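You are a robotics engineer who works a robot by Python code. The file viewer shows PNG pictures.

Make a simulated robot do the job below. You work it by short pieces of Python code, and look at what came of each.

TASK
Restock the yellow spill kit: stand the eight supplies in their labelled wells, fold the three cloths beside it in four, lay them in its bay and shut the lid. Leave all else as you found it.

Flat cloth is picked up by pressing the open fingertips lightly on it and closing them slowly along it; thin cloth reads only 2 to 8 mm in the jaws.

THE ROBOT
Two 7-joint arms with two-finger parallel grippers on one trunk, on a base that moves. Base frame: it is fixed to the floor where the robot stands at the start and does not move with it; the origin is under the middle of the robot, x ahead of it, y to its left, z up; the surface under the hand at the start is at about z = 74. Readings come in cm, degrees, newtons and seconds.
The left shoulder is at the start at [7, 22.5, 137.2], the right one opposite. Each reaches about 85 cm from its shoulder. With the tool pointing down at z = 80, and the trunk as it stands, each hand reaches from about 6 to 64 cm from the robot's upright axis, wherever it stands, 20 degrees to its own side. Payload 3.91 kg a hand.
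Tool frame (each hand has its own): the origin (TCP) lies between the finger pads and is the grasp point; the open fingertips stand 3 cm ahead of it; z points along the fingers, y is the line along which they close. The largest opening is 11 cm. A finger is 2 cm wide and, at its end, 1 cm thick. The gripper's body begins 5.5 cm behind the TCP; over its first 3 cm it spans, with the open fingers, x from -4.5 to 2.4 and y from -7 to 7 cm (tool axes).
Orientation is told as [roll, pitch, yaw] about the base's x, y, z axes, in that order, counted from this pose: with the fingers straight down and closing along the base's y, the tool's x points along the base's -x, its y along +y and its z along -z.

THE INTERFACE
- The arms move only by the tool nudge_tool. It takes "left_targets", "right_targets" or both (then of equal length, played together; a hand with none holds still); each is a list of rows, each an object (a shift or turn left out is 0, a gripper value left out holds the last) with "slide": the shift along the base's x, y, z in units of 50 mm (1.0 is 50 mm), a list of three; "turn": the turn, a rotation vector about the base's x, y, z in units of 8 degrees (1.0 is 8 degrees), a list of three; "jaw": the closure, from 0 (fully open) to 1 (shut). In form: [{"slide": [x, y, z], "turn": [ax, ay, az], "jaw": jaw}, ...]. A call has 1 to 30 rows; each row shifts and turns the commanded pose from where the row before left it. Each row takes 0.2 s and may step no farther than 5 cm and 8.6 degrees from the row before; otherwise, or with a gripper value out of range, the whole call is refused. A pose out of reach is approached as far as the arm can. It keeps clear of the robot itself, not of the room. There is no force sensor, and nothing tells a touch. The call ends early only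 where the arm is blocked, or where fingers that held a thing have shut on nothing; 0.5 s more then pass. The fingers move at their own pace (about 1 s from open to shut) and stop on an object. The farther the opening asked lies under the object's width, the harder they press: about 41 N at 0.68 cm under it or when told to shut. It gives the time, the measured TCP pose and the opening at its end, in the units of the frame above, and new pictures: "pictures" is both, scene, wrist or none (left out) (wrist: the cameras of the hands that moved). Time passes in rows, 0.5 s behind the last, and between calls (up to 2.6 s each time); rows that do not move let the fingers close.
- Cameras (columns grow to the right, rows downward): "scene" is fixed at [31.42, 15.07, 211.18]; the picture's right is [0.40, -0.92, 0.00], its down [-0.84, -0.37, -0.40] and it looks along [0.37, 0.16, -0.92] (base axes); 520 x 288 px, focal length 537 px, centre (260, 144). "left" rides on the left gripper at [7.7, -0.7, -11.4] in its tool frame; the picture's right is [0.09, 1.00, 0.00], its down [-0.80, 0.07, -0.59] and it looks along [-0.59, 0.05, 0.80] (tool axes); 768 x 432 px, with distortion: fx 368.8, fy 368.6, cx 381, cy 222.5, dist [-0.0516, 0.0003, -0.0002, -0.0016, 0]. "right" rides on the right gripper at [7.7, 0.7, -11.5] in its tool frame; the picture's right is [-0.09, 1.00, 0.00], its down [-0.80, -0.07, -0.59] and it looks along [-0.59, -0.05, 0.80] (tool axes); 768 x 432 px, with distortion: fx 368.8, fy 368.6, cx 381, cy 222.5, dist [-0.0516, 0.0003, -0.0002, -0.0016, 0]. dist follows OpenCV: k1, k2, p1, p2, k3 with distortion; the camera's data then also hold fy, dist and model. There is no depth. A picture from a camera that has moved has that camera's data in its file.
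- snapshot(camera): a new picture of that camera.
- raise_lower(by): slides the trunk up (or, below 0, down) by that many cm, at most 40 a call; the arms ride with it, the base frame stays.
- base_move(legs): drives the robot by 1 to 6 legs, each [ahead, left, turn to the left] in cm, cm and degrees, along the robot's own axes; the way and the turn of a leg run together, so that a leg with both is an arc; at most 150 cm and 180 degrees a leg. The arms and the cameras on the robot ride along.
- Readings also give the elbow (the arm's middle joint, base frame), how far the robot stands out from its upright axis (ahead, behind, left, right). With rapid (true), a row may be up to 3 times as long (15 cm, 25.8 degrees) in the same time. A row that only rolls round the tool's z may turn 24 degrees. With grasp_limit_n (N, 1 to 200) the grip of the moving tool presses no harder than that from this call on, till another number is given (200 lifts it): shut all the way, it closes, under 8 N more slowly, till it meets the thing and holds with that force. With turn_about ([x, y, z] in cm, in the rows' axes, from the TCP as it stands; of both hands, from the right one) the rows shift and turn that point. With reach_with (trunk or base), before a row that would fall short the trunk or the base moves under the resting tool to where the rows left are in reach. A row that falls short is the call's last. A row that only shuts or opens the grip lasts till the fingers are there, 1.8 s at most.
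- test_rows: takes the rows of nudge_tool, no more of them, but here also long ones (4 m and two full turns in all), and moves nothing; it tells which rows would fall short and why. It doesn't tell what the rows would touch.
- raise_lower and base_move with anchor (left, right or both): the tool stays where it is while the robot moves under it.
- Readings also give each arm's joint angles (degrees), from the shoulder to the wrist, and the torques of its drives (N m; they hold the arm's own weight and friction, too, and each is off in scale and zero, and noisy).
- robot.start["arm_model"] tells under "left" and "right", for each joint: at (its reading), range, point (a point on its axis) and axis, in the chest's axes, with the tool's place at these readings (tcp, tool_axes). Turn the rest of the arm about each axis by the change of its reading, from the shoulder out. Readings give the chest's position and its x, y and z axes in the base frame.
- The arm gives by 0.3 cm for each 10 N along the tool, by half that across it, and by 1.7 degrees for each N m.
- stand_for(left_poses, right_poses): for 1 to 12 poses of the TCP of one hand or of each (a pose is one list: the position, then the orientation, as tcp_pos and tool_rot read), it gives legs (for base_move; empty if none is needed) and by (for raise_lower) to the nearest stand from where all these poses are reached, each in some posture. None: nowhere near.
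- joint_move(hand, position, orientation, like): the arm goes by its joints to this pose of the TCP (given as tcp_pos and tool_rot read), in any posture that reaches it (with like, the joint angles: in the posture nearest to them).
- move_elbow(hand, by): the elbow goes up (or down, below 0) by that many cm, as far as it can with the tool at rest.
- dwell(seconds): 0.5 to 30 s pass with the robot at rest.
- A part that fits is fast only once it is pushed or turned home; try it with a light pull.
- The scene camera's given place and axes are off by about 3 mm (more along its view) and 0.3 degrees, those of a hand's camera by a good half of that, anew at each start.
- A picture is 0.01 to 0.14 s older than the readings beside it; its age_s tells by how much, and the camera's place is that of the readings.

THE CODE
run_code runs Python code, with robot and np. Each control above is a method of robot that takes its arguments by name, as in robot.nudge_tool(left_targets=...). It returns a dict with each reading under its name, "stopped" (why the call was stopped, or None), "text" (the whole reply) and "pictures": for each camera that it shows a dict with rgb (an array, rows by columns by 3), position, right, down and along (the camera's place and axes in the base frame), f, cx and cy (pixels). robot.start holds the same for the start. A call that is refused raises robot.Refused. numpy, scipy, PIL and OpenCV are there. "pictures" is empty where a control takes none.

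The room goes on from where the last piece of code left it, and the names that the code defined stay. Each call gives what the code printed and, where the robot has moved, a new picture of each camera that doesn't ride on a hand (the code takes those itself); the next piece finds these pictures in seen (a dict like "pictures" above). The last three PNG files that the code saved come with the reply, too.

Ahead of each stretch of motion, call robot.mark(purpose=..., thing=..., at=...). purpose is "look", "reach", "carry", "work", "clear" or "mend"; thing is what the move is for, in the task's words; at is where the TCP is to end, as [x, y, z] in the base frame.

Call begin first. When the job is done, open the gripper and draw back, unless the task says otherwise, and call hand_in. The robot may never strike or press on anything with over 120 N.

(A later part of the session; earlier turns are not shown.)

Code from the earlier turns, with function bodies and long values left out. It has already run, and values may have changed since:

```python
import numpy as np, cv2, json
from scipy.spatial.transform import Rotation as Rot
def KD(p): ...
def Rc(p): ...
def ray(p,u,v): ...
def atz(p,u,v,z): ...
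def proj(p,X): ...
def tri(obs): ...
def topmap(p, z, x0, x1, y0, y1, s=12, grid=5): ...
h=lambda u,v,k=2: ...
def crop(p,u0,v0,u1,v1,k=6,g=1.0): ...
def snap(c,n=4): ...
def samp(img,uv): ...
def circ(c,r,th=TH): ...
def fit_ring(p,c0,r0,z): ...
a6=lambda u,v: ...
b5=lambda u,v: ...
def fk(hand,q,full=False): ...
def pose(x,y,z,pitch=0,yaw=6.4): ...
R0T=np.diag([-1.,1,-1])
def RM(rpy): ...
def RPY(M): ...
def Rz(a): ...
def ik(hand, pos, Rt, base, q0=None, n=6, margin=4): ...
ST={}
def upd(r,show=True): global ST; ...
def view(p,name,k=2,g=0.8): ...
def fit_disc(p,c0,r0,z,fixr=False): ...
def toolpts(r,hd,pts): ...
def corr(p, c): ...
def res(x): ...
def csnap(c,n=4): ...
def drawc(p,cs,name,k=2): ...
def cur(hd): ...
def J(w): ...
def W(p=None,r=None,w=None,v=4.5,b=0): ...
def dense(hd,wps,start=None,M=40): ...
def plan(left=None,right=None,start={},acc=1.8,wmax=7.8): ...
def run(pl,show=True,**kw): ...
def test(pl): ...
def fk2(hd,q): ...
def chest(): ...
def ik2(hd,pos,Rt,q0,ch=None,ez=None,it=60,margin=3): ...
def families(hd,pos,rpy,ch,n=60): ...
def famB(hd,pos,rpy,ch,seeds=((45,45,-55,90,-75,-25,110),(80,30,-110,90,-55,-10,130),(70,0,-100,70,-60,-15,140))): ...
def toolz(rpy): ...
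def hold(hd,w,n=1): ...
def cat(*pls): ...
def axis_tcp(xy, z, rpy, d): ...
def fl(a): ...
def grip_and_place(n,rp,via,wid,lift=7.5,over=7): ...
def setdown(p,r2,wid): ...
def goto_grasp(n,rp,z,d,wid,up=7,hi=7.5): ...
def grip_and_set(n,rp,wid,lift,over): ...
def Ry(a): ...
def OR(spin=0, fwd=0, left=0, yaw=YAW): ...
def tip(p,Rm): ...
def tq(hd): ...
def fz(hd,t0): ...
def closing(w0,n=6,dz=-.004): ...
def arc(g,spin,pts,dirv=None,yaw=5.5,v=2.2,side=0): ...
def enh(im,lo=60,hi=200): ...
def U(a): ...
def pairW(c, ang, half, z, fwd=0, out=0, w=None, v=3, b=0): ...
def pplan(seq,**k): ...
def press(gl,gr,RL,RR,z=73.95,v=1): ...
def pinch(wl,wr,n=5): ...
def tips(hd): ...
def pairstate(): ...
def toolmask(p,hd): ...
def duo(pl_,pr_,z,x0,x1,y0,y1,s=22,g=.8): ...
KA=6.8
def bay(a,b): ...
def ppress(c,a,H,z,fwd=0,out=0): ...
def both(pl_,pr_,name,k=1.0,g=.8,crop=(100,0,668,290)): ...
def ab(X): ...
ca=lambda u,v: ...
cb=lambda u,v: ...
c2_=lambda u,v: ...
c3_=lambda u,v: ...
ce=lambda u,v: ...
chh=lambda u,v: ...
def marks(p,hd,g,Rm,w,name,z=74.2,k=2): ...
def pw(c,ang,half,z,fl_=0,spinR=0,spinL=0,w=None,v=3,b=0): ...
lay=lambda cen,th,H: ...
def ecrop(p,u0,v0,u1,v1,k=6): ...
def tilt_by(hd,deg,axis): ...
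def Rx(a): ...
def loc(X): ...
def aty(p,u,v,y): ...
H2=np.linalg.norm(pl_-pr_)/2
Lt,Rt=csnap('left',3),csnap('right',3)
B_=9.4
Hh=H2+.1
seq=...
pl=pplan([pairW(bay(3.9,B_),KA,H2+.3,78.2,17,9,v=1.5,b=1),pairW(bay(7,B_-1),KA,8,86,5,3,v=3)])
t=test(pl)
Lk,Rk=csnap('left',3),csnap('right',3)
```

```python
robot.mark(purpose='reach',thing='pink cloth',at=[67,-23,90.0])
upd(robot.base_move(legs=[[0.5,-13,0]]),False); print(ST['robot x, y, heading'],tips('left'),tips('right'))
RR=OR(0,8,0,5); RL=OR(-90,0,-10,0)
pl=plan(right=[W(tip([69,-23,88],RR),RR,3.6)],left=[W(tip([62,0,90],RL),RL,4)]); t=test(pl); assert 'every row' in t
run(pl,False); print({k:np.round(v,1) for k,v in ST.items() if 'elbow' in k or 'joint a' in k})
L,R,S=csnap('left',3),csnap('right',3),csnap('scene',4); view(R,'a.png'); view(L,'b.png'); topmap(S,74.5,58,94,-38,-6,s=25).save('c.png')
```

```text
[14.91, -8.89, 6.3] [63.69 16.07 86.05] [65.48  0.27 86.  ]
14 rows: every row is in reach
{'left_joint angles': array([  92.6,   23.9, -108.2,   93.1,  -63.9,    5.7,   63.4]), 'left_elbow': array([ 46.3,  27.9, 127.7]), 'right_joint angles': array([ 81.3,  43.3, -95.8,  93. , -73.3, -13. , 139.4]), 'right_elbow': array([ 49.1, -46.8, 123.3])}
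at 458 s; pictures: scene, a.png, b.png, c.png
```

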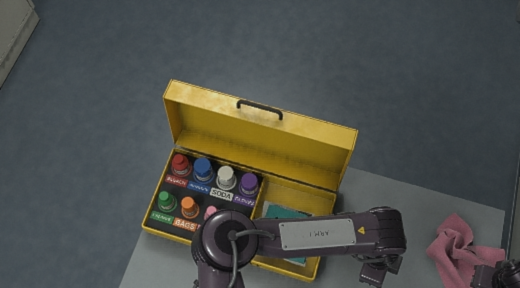

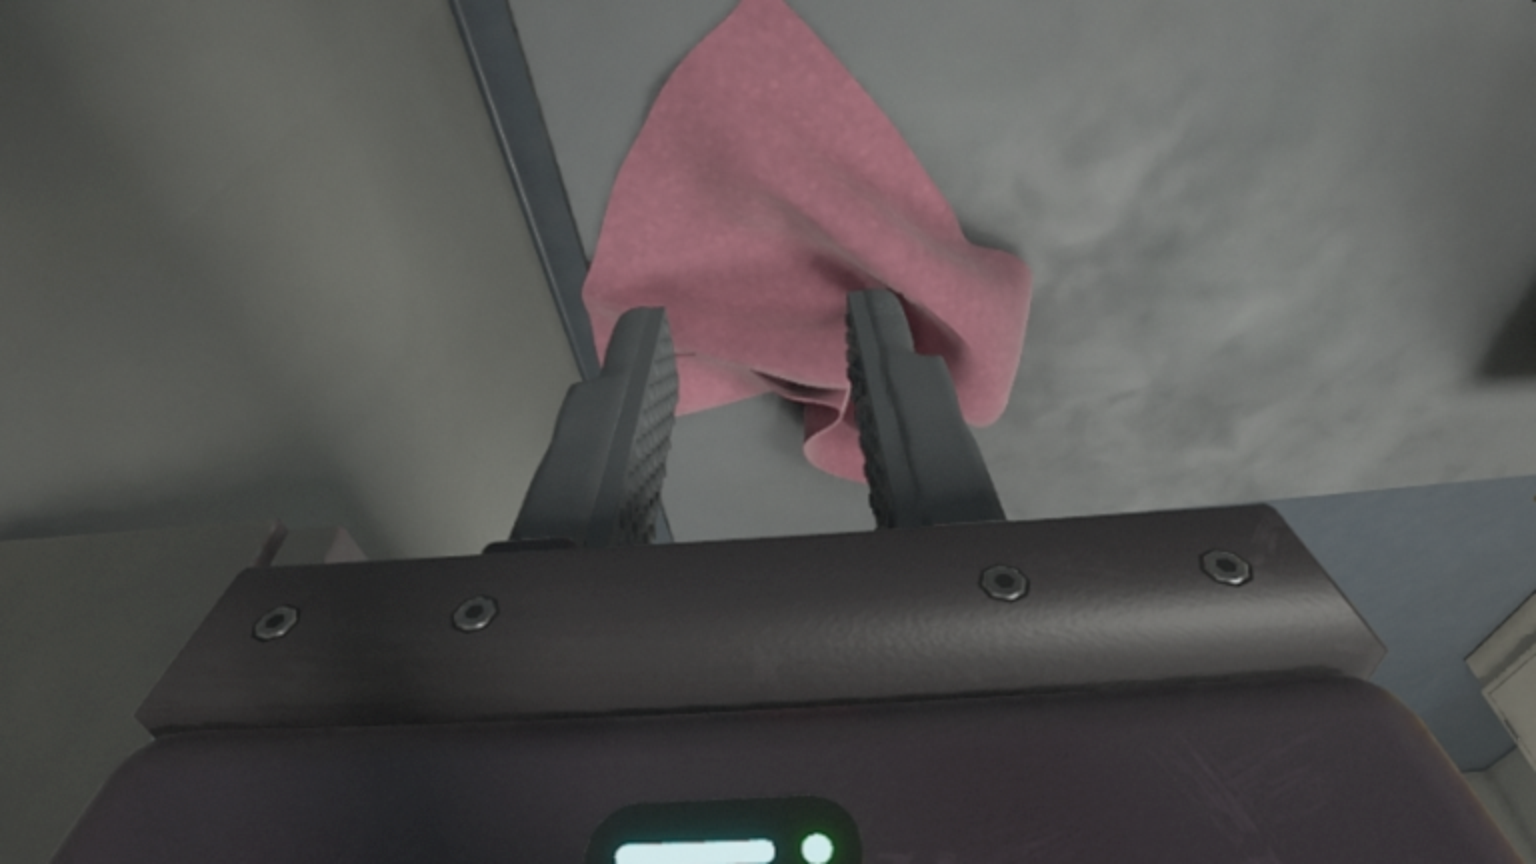

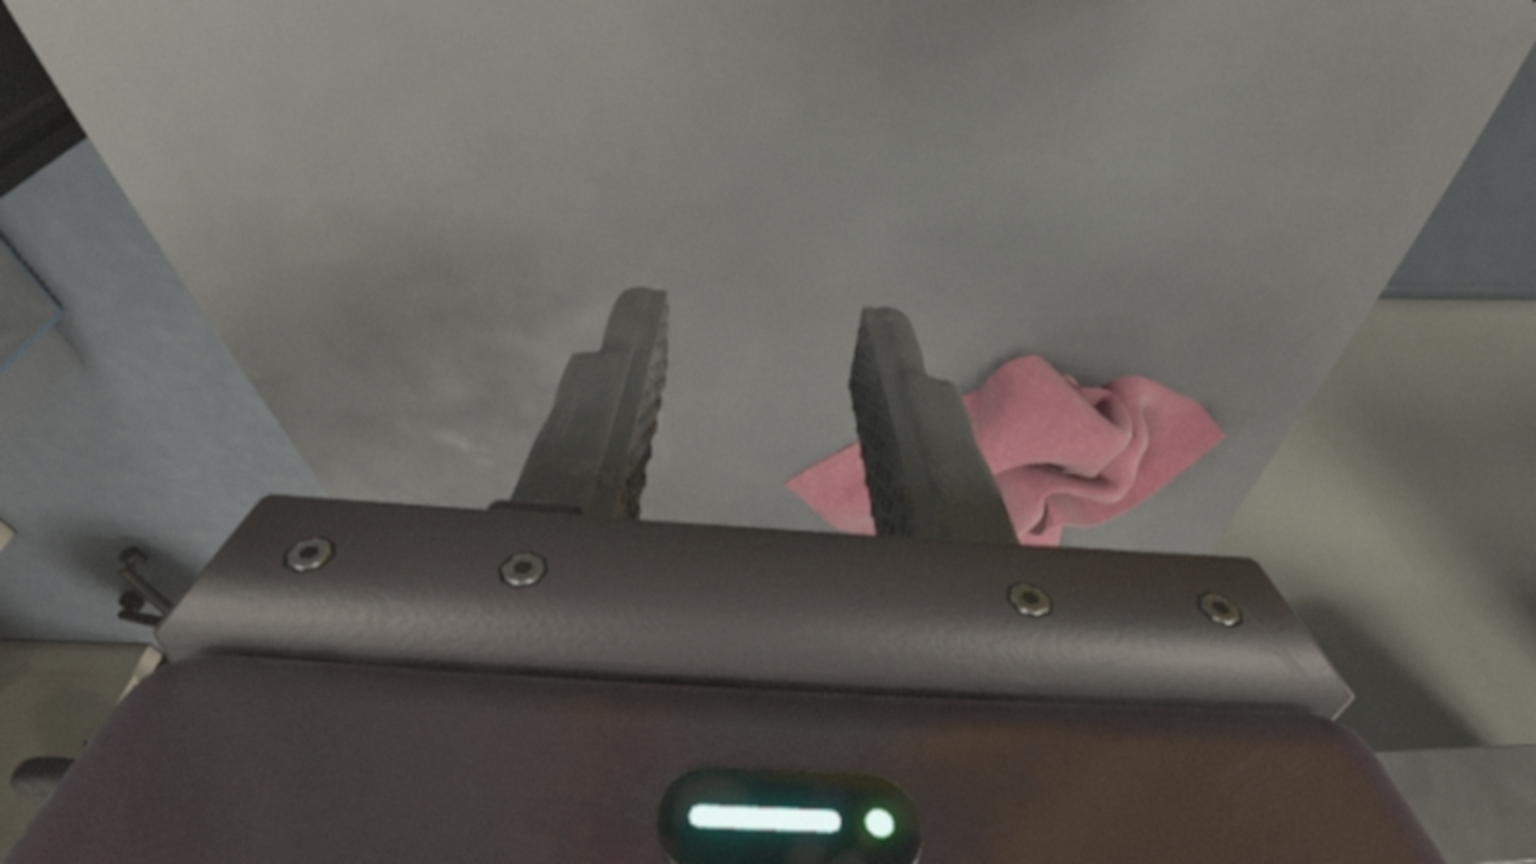

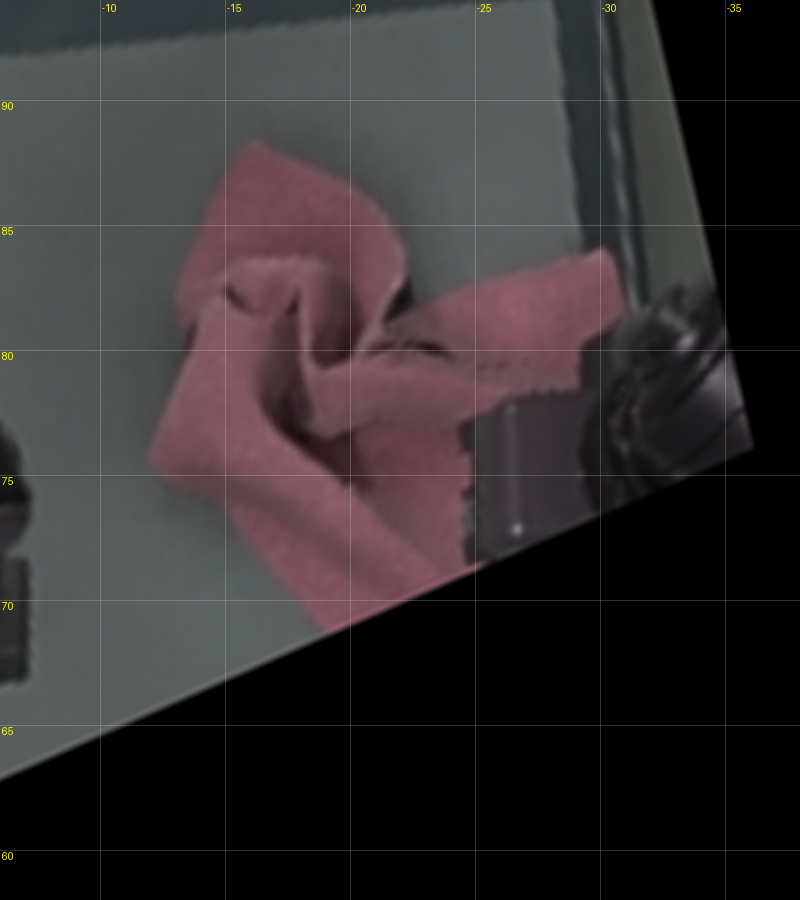

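```python
im=duo(L,R,74.15,60,90,-36,-8,s=24); im.save('a.png')
print(atz(L,*h(787,485),74.15))
g1=np.array([67.6,-23.2])
for lead in(50,60,75):
    RL=OR(-90,0,0,lead); RR=OR(90,0,0,10)
    pl=plan(left=[W(tip([64,-10,86],OR(-90,0,0,lead/2)),OR(-90,0,0,lead/2),b=3),W(tip([*g1,78],RL),RL,b=1),W(tip([*g1,74],RL),RL)],right=[W(tip([66,-32,89],OR(50,0,0,5)),OR(50,0,0,5),b=3),W(tip([63,-38,90],RR),RR),W(tip([63,-38,90.1],RR),RR)])
    print(lead,test(pl)[:300])
```

```text
[ 65.01 -23.44  74.15]
16 rows: left hand would fall short: row 11, 12, 13, 14, 15, 16 (row 11: the arm would meet the robot's body; short by 1.6 cm and 3.0 degrees; no clear posture reaches the last pose from here; it does with the base 0.0 cm ahead and -10.0 to the left and the trunk moved by -15.0; it does with the tool turned by [-19.0, -23.0, 0.0] degrees about the base axes; with reach_with the robot looks for a place from which the rows are in reach)
50 left hand would fall short: row 11, 12, 13, 14, 15, 16 (row 11: the arm would meet the robot's body; short by 1.6 cm and 3.0 degrees; no clear posture reaches the last pose from here; it does with the base 0.0 cm ahead and -10.0 to the left and the trunk moved by -15.0; it does with the tool turned 
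16 rows: left hand would fall short: row 11, 12, 13, 14, 15, 16 (row 11: the arm would meet the robot's body; short by 1.5 cm and 3.0 degrees; no clear posture reaches the last pose from here; it does with the base 0.0 cm ahead and -10.0 to the left and the trunk moved by -15.0; with reach_with the robot looks for a place from which the rows are in reach)
60 left hand would fall short: row 11, 12, 13, 14, 15, 16 (row 11: the arm would meet the robot's body; short by 1.5 cm and 3.0 degrees; no clear posture reaches the last pose from here; it does with the base 0.0 cm ahead and -10.0 to the left and the trunk moved by -15.0; with reach_with the robot loo
16 rows: left hand would fall short: row 11, 12, 13, 14, 15, 16 (row 11: the arm would meet the robot's body; short by 1.6 cm and 4.0 degrees; no clear posture reaches the last pose from here; it does with the base 0.0 cm ahead and -10.0 to the left and the trunk moved by -15.0; with reach_with the robot looks for a place from which the rows are in reach)
75 left hand would fall short: row 11, 12, 13, 14, 15, 16 (row 11: the arm would meet the robot's body; short by 1.6 cm and 4.0 degrees; no clear posture reaches the last pose from here; it does with the base 0.0 cm ahead and -10.0 to the left and the trunk moved by -15.0; with reach_with the robot loo
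at 458 s; pictures: scene, a.png
```

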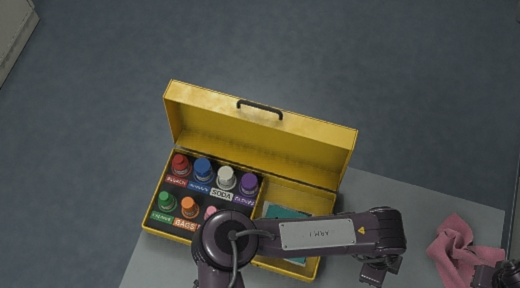

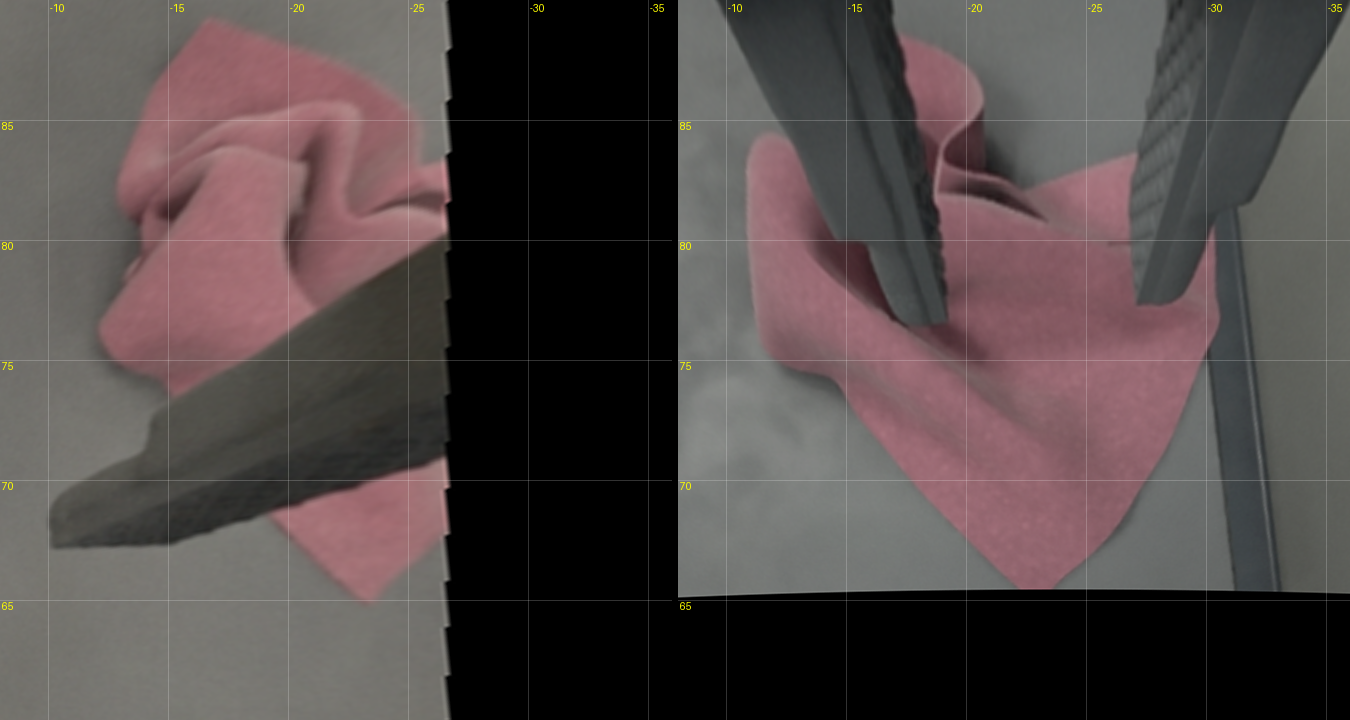

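```python
bx,by,bh=ST['robot x, y, heading']; Bc=np.array([bx,by,0])
def virt(p,Rm,dh,dx=(0,0)):  # pose as seen if the base had turned by dh
    return Rz(-dh)@(np.array(p)-Bc-np.array([*dx,0]))+Bc, Rz(-dh)@Rm
for dh in(-12,-16,-20):
  for lead in(50,70):
    RL=OR(-90,0,0,lead); ws=[]
    for z in(80,74): p,r_=virt(tip([*g1,z],RL),RL,dh); ws.append(W(p,r_))
    for q in([58,-14,76],[48,-2,76]): p,r_=virt(tip(q,RL),RL,dh); ws.append(W(p,r_))
    RR=OR(90,0,0,5); p,r_=virt(tip([63,-38,90],RR),RR,dh)
    print(dh,lead,end=' '); test(plan(left=ws,right=[W(p,r_)]*4))
```

```text
-12 50 23 rows: left hand would fall short: row 14, 15 (row 14: the arm would meet the robot's body; short by 0.8 cm and 3.0 degrees; another posture of the arm reaches the last pose; with reach_with the robot looks for a place from which the rows are in reach)
-12 70 23 rows: left hand would fall short: row 14, 15 (row 14: the arm would meet the robot's body; short by 0.8 cm and 4.0 degrees; another posture of the arm reaches the last pose; with reach_with the robot looks for a place from which the rows are in reach)
-16 50 24 rows: left hand would fall short: row 16 (row 16: the arm would meet the robot's body; short by 1.7 cm and 0.0 degrees; another posture of the arm reaches the last pose; with reach_with the robot looks for a place from which the rows are in reach)
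-16 70 24 rows: left hand would fall short: row 16 (row 16: the arm would meet the robot's body; short by 1.9 cm and 0.0 degrees; another posture of the arm reaches the last pose; with reach_with the robot looks for a place from which the rows are in reach)
-20 50 24 rows: every row is in reach
-20 70 24 rows: every row is in reach
at 458 s; pictures: scene
```

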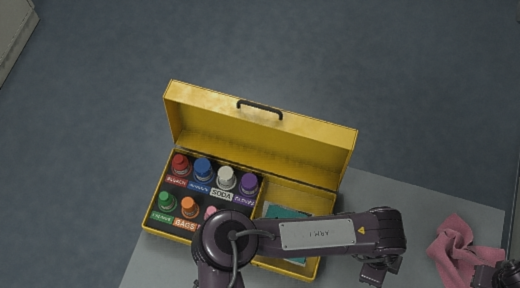

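```python
robot.mark(purpose='reach',thing='pink cloth',at=[67.6,-23.2,77.2])
upd(robot.base_move(legs=[[0,0,-16]]),False); print(ST['robot x, y, heading'],tips('left'),tips('right'))
lead=70; RL=OR(-90,0,0,lead); RR=OR(60,0,0,0)
pl=plan(left=[W(tip([*g1,81],RL),RL,3.6)],right=[W(tip([62,-39,89],RR),RR)]); t=test(pl); assert 'every row' in t
run(pl,False); print({k:np.round(v,1) for k,v in ST.items() if 'elbow' in k or 'joint a' in k})
L=csnap('left',3); topmap(L,74.15,60,76,-31,-15,s=40).save('a.png'); marks(L,'left',g1,RL,3.6,'b.png')
```

```text
[14.77, -9.0, -10.1] [ 62.51 -13.48  89.9 ] [ 62.83 -37.65  87.95]
13 rows: every row is in reach
{'left_joint angles': array([  74.8,  -11.8, -102. ,   35.7,  -72.6,   -1.7,  128.6]), 'left_elbow': array([ 51.7,  -0.5, 119.4]), 'right_joint angles': array([  91.1,   39.7, -108. ,   87.9,  -72.7,    1.2,   68.3]), 'right_elbow': array([ 38.6, -53.7, 127.2])}
at 464 s; pictures: scene, a.png, b.png
```

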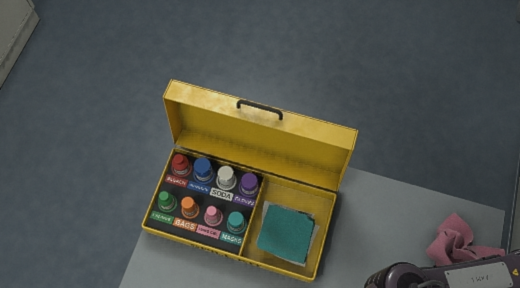

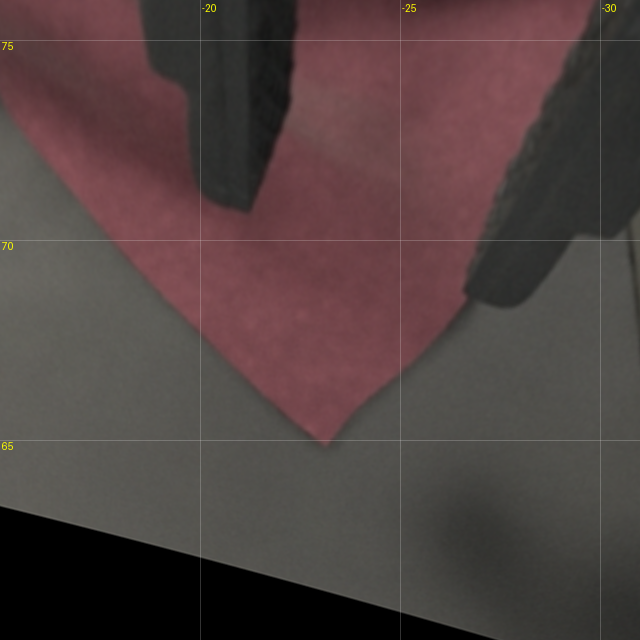

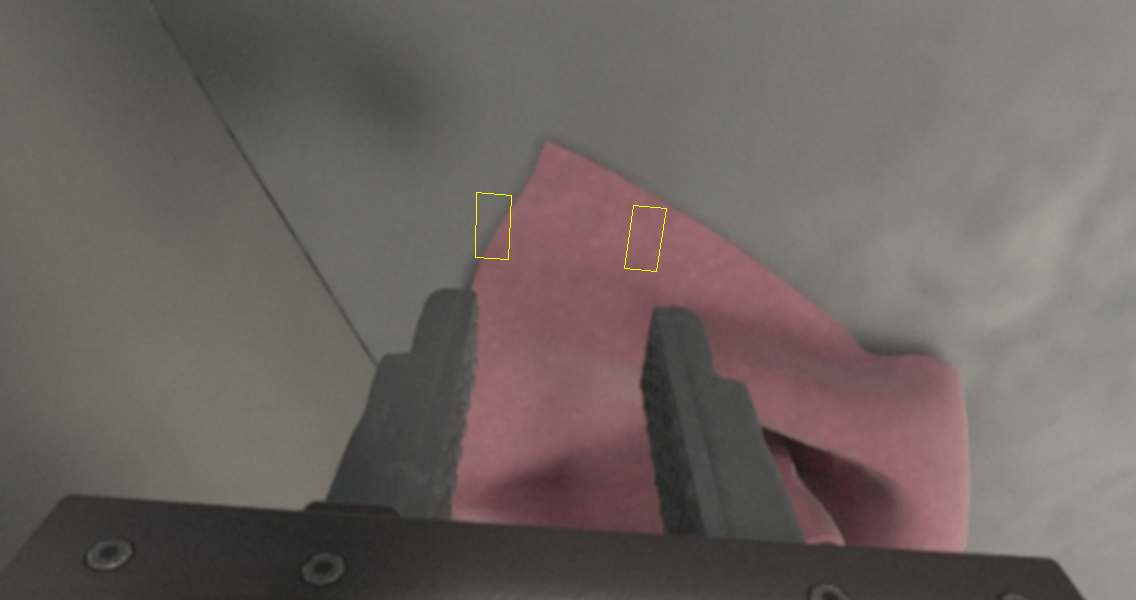

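```python
g1=np.array([67.9,-22.75]); RL=OR(-90,0,0,82)
run(plan(left=[W(tip([*g1,75.2],RL),RL,v=2)]),False)
press(g1,None,RL,None,z=73.92); print(tips('left'))
L=csnap('left',2); ecrop(L,250,60,520,270,4).save('a.png')
pinch(3.6,None,5)
L=csnap('left',2); ecrop(L,250,60,520,270,4).save('b.png')
```

```text
press [(77.19, 5.8), (92.03, 0.6)] None
[ 67.97 -22.83  74.19]
pinch 0.0 3.64 3.0 None
at 470 s; pictures: scene, a.png, b.png
```

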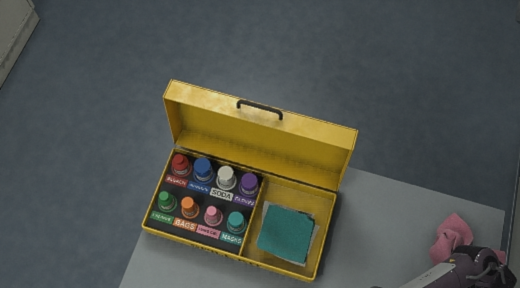

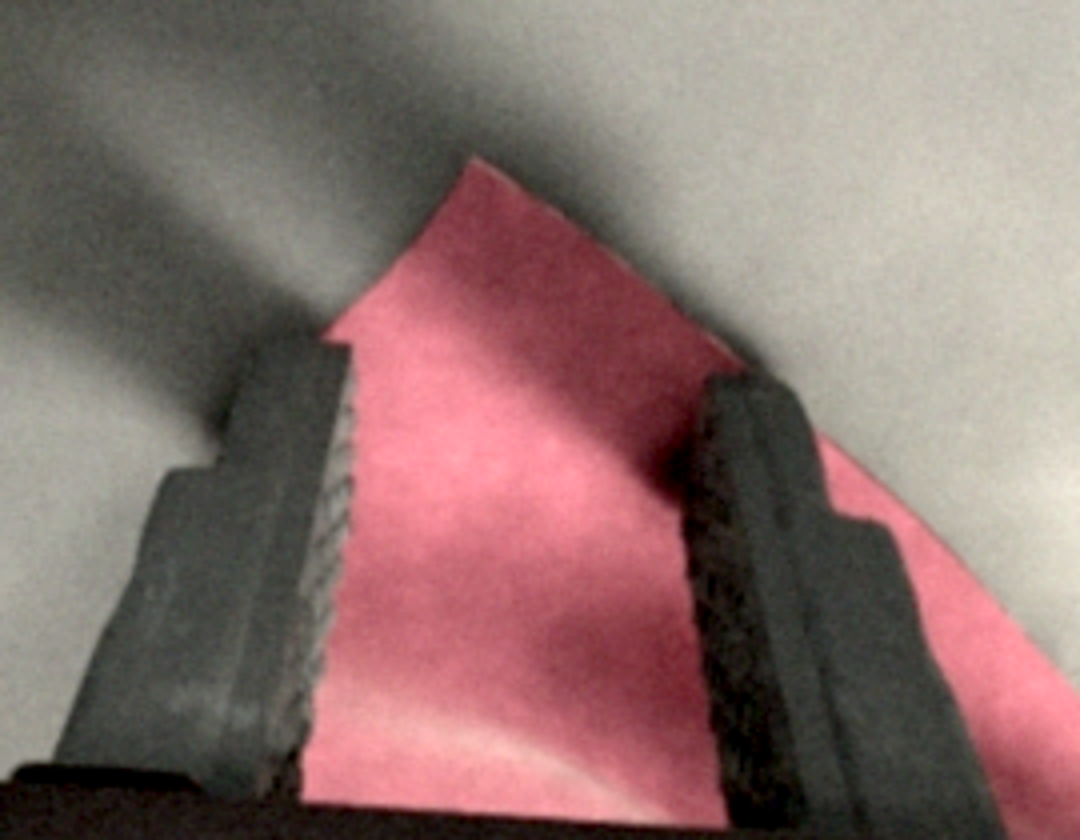

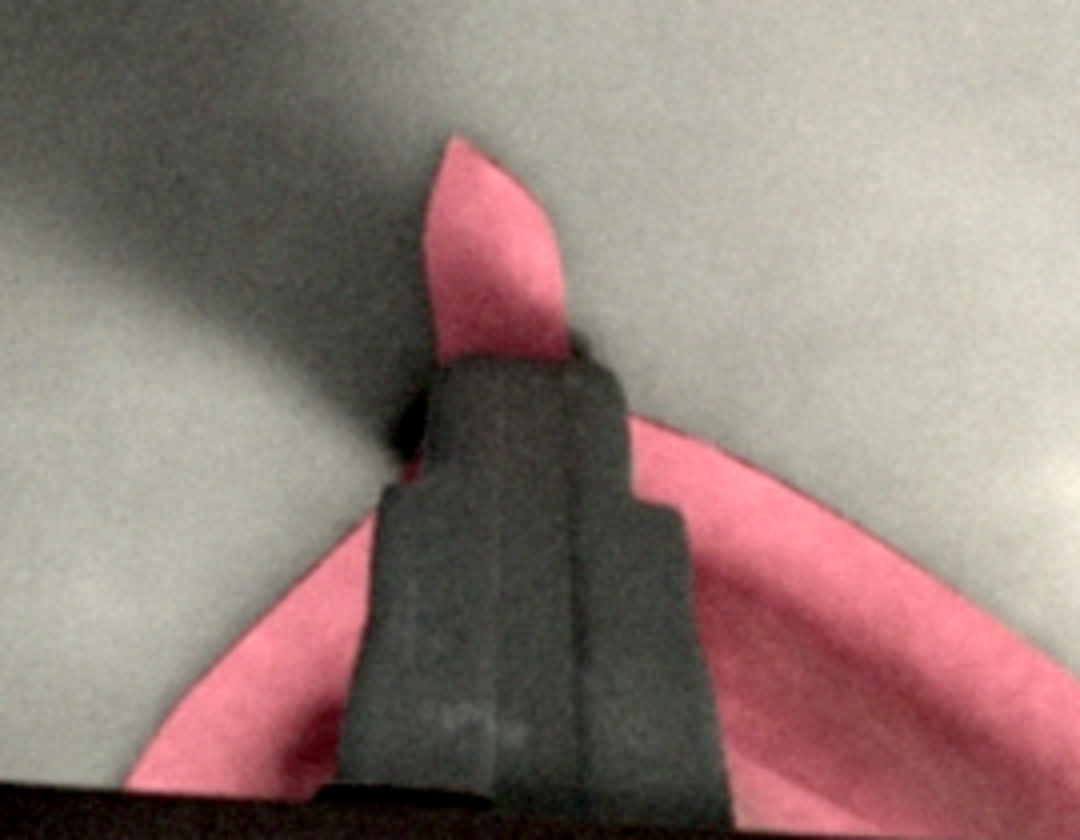

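```python
robot.mark(purpose='mend',thing='pink cloth',at=fl([*g1,77.1]))
run(plan(left=[W(tip([*g1,75.0],RL),RL,v=1),W(tip([*g1,76.8],RL),RL,4.4,v=.6)]),False); print(tips('left'),ST['left_opening'])
L=csnap('left',3); ecrop(L,250,40,520,270,4).save('a.png'); topmap(L,74.3,62,74,-29,-17,s=55).save('b.png')
```

```text
[ 67.81 -22.65  76.48] 4.32
at 472 s; pictures: scene, a.png, b.png
```

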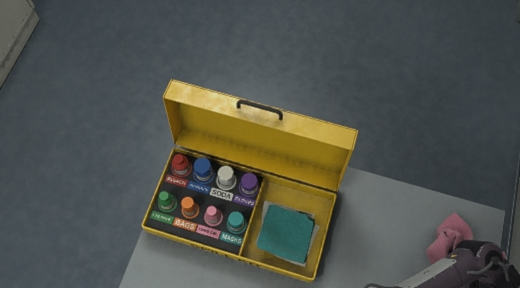

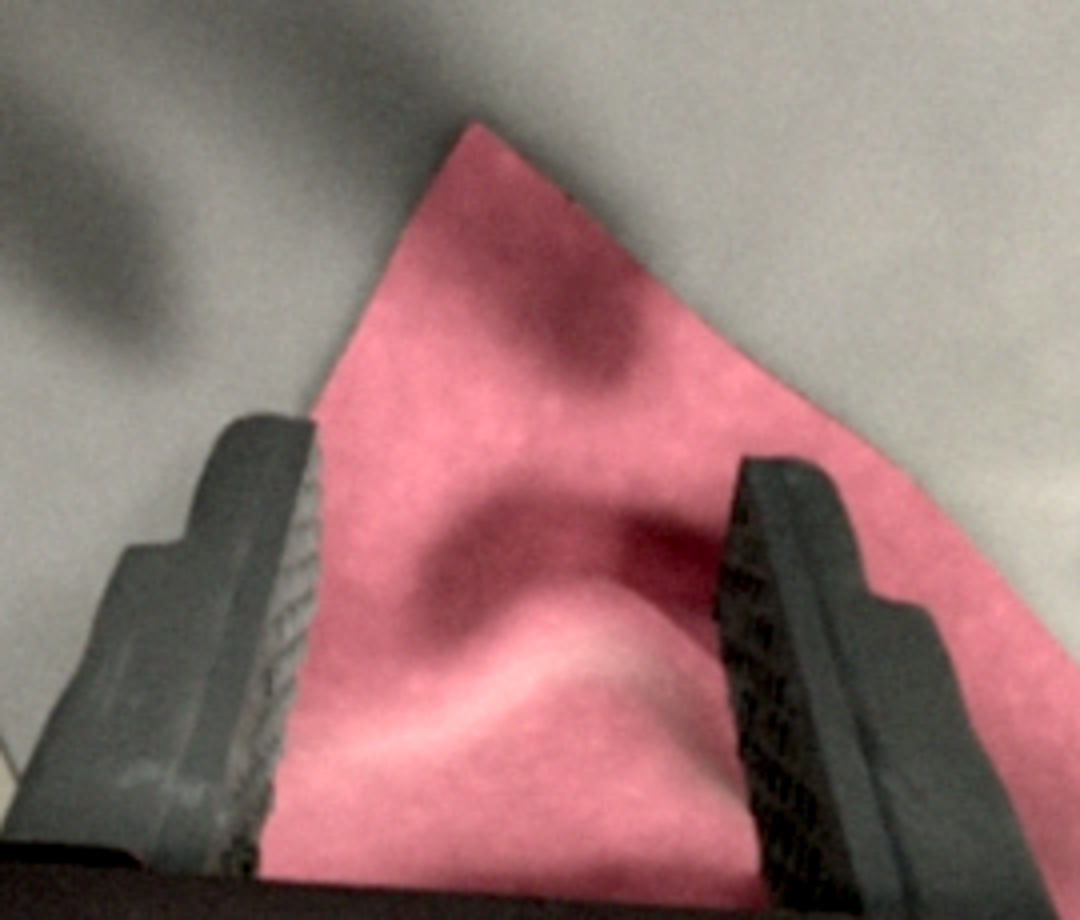

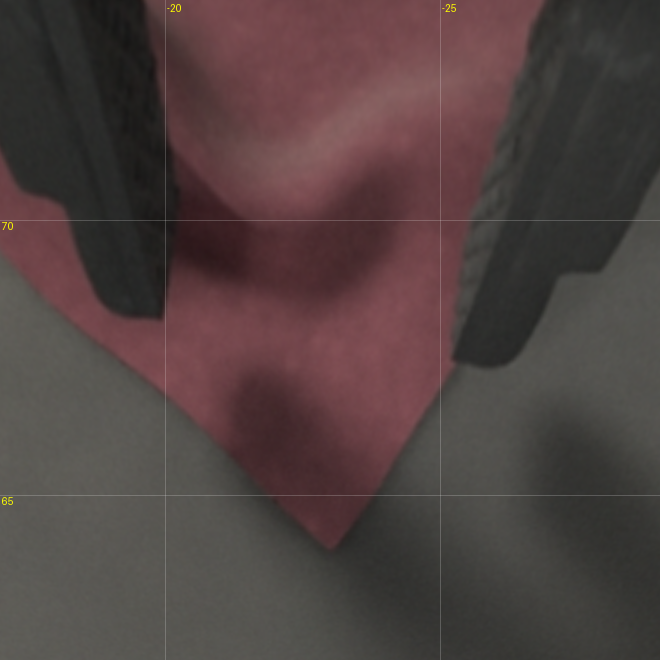

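```python
g1=np.array([68.0,-22.7]); RL=OR(-90,0,0,88)
run(plan(left=[W(tip([*g1,75.2],RL),RL,4.9,v=1)]),False)
press(g1,None,RL,None,z=73.85); print(tips('left'),ST['left_opening'])
L=csnap('left',2); ecrop(L,250,60,520,270,4).save('a.png')
pinch(4.9,None,6)
L=csnap('left',2); ecrop(L,250,60,520,270,4).save('b.png')
```

```text
press [(77.19, 5.3), (92.02, 1.0)] None
[ 68.11 -22.69  74.19] 4.93
pinch 0.27 3.64 4.6 None
at 478 s; pictures: scene, a.png, b.png
```

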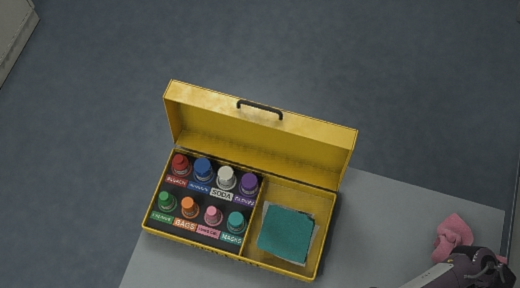

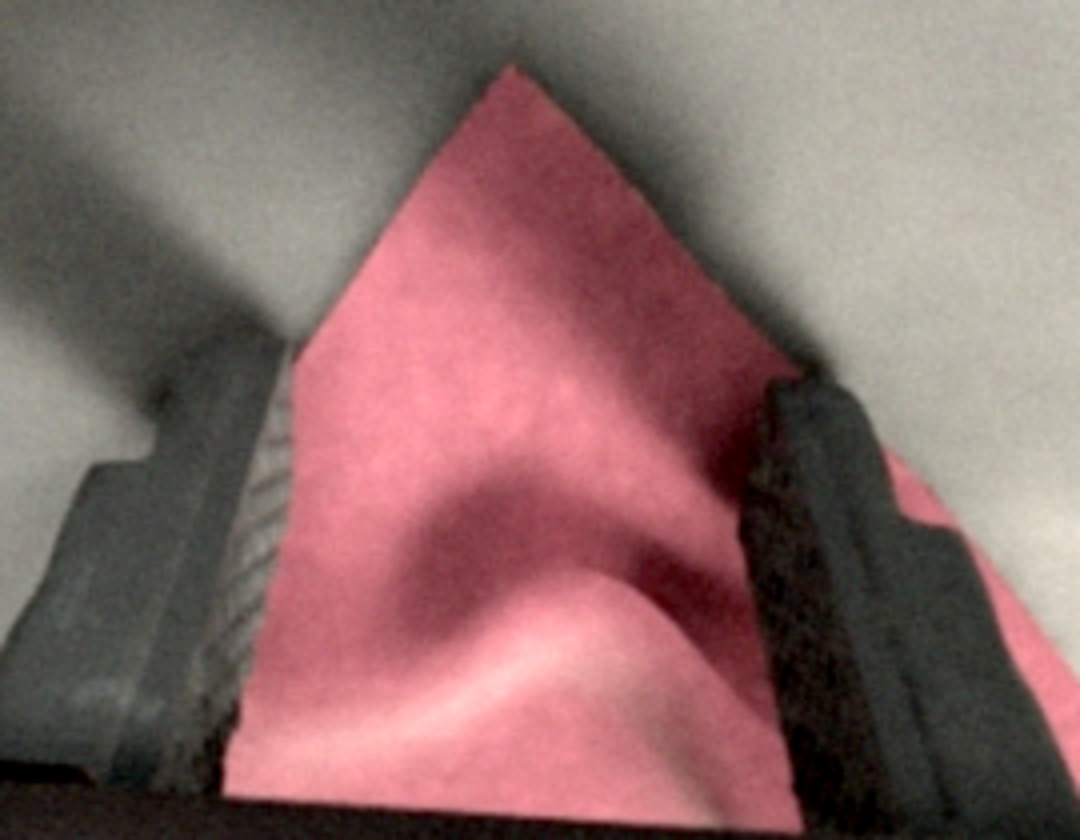

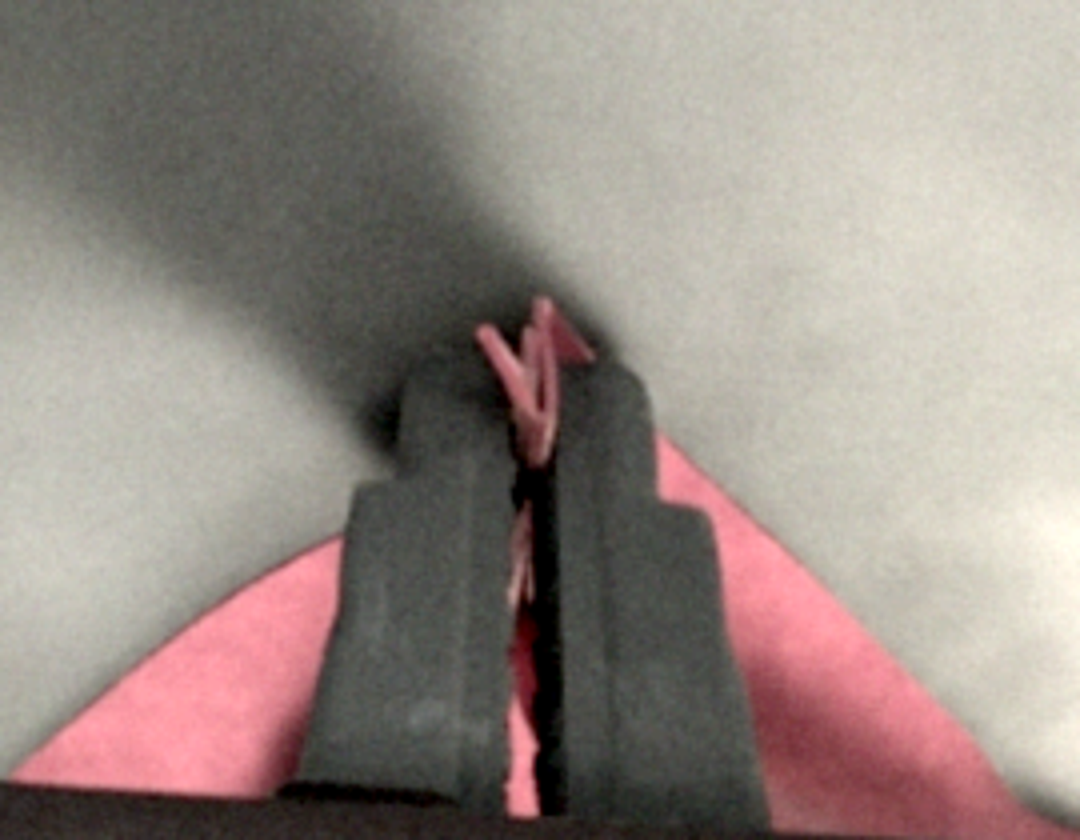

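```python
robot.mark(purpose='carry',thing='pink cloth',at=[50,3,80.0])
RL=OR(-90,0,0,75)
pl=plan(left=[W(tip([67.7,-22.5,75.5],cur('left')[1]),cur('left')[1],0,v=1,b=.5),W(tip([60,-17.5,77],RL),RL,v=2.5)]); t=test(pl); assert 'every row' in t
run(pl,False); print(ST['left_opening'])
upd(robot.base_move(legs=[[0,3,16]]),False); print(ST['robot x, y, heading'],tips('left'),tips('right'),ST['left_opening'])
S=csnap('scene',2); R=csnap('right',2); view(R,'a.png')
```

```text
7 rows: every row is in reach
0.27
[15.08, -5.72, 5.7] [60.75 -1.89 76.69] [ 68.52 -22.21  89.01] 0.27
at 483 s; pictures: scene, a.png
```

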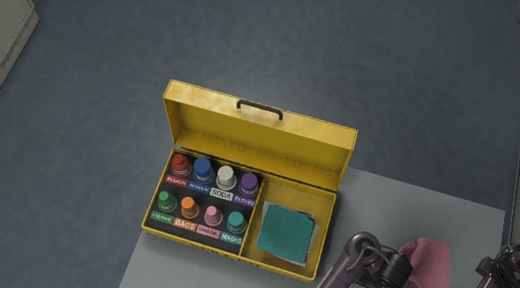

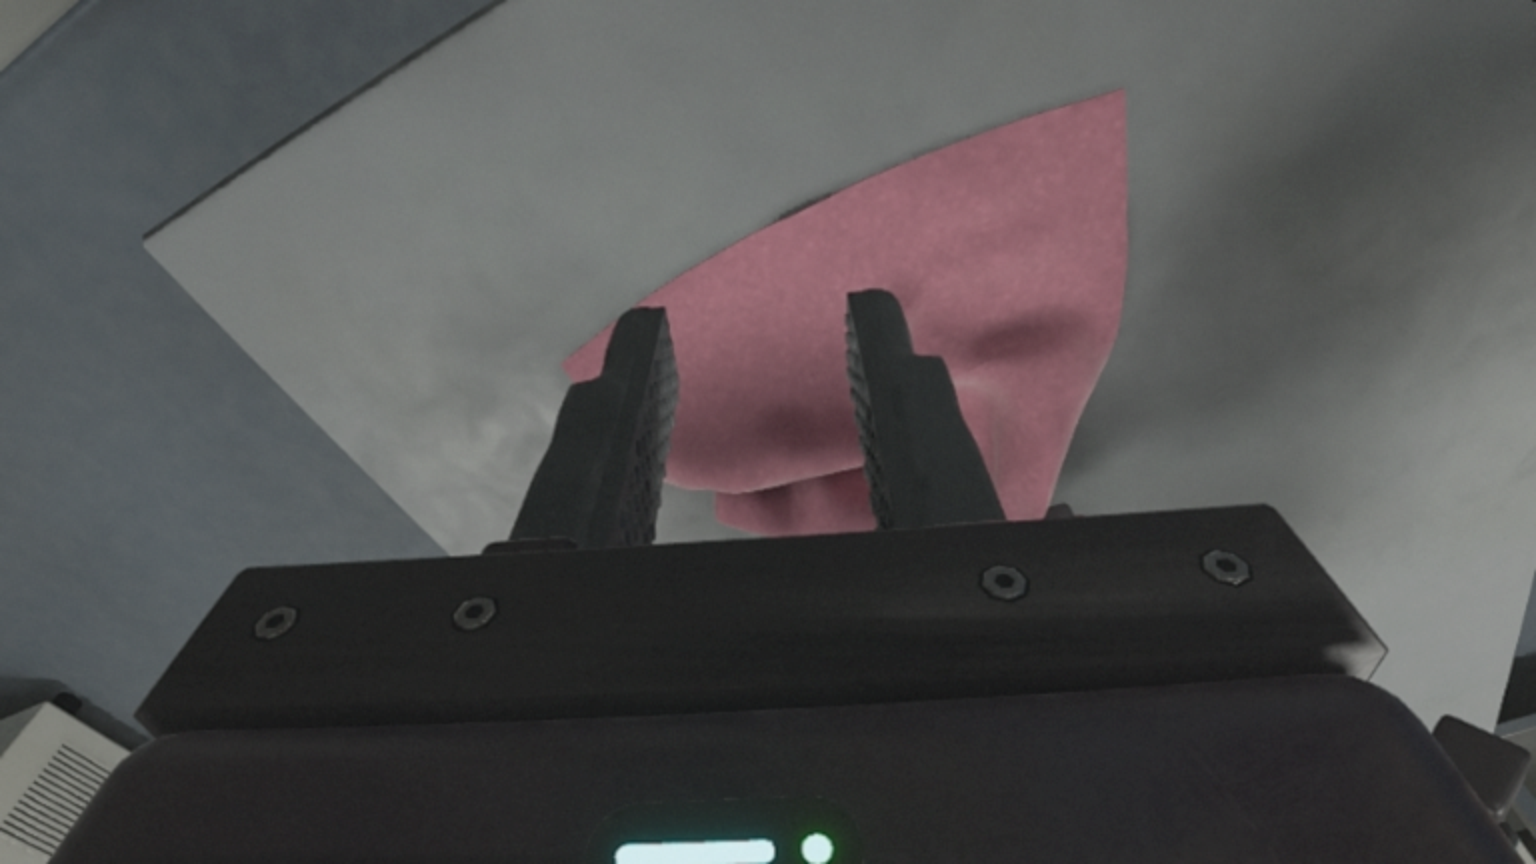

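```python
R=csnap('right',3); L=csnap('left',3); duo(L,R,74.15,52,86,-32,6,s=20).save('a.png')
P3=atz(R,*h(1126,88),74.15); print(P3,atz(R,*h(1127,280),74.15),atz(R,*h(900,165),74.15),atz(R,*h(564,364),74.15))
print(Rot.from_matrix(cur('left')[1]@R0T.T).as_euler('xyz',degrees=True),Rot.from_matrix(cur('right')[1]@R0T.T).as_euler('xyz',degrees=True))
```

```text
[ 54.67 -20.16  74.15] [ 55.17 -12.23  74.15] [ 63.36 -20.11  74.15] [ 79.89 -16.54  74.15]
[0.1 0.4 0.4] [ 0.1  0.1 75.6]
at 483 s; pictures: a.png
```

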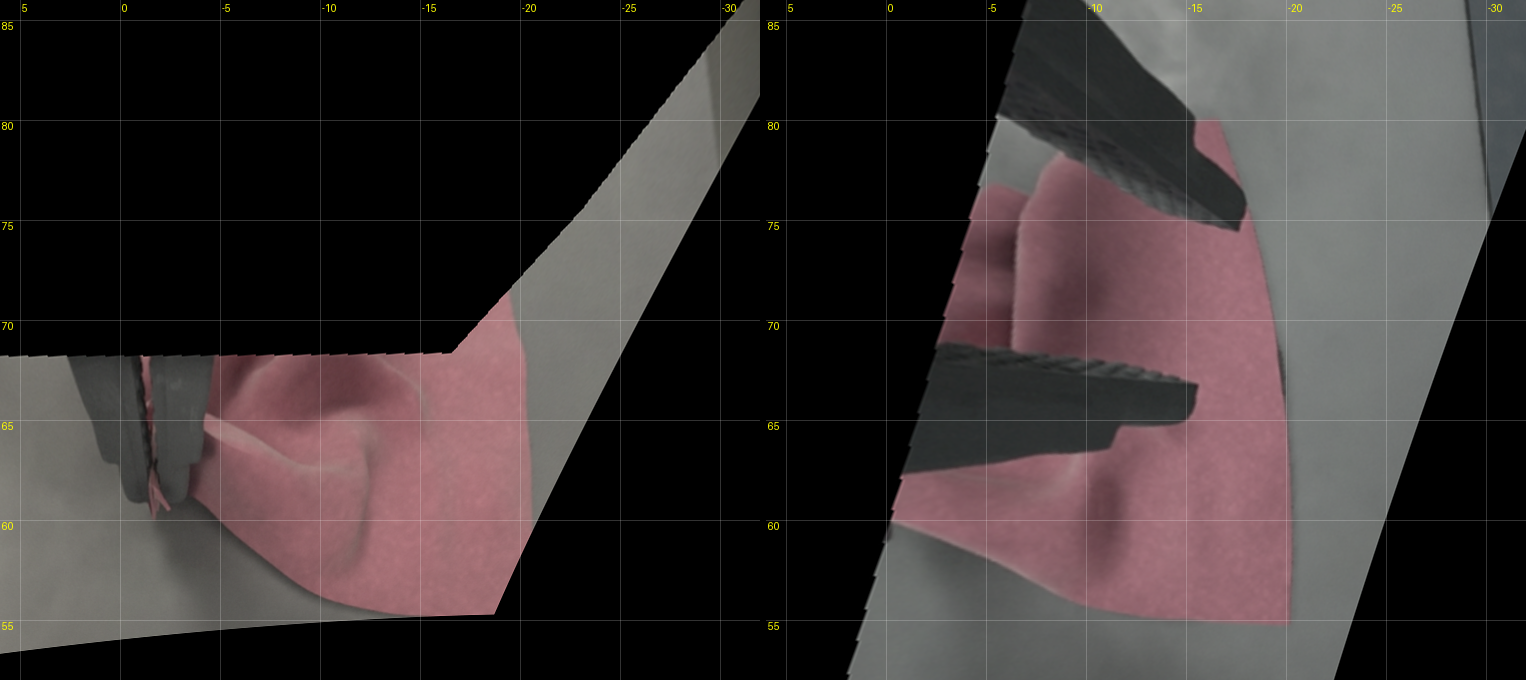

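```python
g2=P3[:2]+U(44)*4.0; RR=OR(90,0,0,-46)
c1=np.array([66.,-2.5]); th=5; ex=U(th)
for x0 in (70,67):
    c1=np.array([x0,-2.3])
    seq=[pw(c1-ex*10,th,9.3,88,5,-30,40),pw(c1,th,9.6,99,15,-15,15),pw(c1-ex*3,th,9.6,94,15,-15,15),pw(c1-ex*23,th,9.7,75,10,-30,30)]
    test(pplan(seq))
robot.mark(purpose='reach',thing='pink cloth',at=fl([*g2,77.2]))
pl=plan(right=[W(tip([*g2,79],RR),RR,4.9,b=1.5),W(tip([*g2,75.2],RR),RR,v=2)]); t=test(pl); assert 'every row' in t
run(pl,False)
press(None,g2,None,RR,z=73.9); print(tips('right'),ST['right_opening'])
R=csnap('right',2); ecrop(R,250,60,520,270,4).save('a.png')
pinch(None,4.9,6)
R=csnap('right',2); ecrop(R,250,60,520,270,4).save('b.png')
```

```text
24 rows: left hand would fall short: row 1, 2, 3, 4, 5, 6, 7, 8, 9, 10, 11, 12 (row 1: the arm would meet the robot's body; short by 0.7 cm and 2.0 degrees; another posture of the arm reaches the last pose; with reach_with the robot looks for a place from which the rows are in reach)
24 rows: left hand would fall short: row 1, 2, 3, 4, 5, 6, 7, 8, 9, 10, 11, 12 (row 1: the arm would meet the robot's body; short by 0.7 cm and 2.0 degrees; another posture of the arm reaches the last pose; with reach_with the robot looks for a place from which the rows are in reach)
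8 rows: every row is in reach
press [(79.73, 0.7), (77.17, 6.2)] None
[ 57.6  -17.37  74.17] 4.93
pinch 0.27 0.24 3.9 None
at 490 s; pictures: scene, a.png, b.png
```

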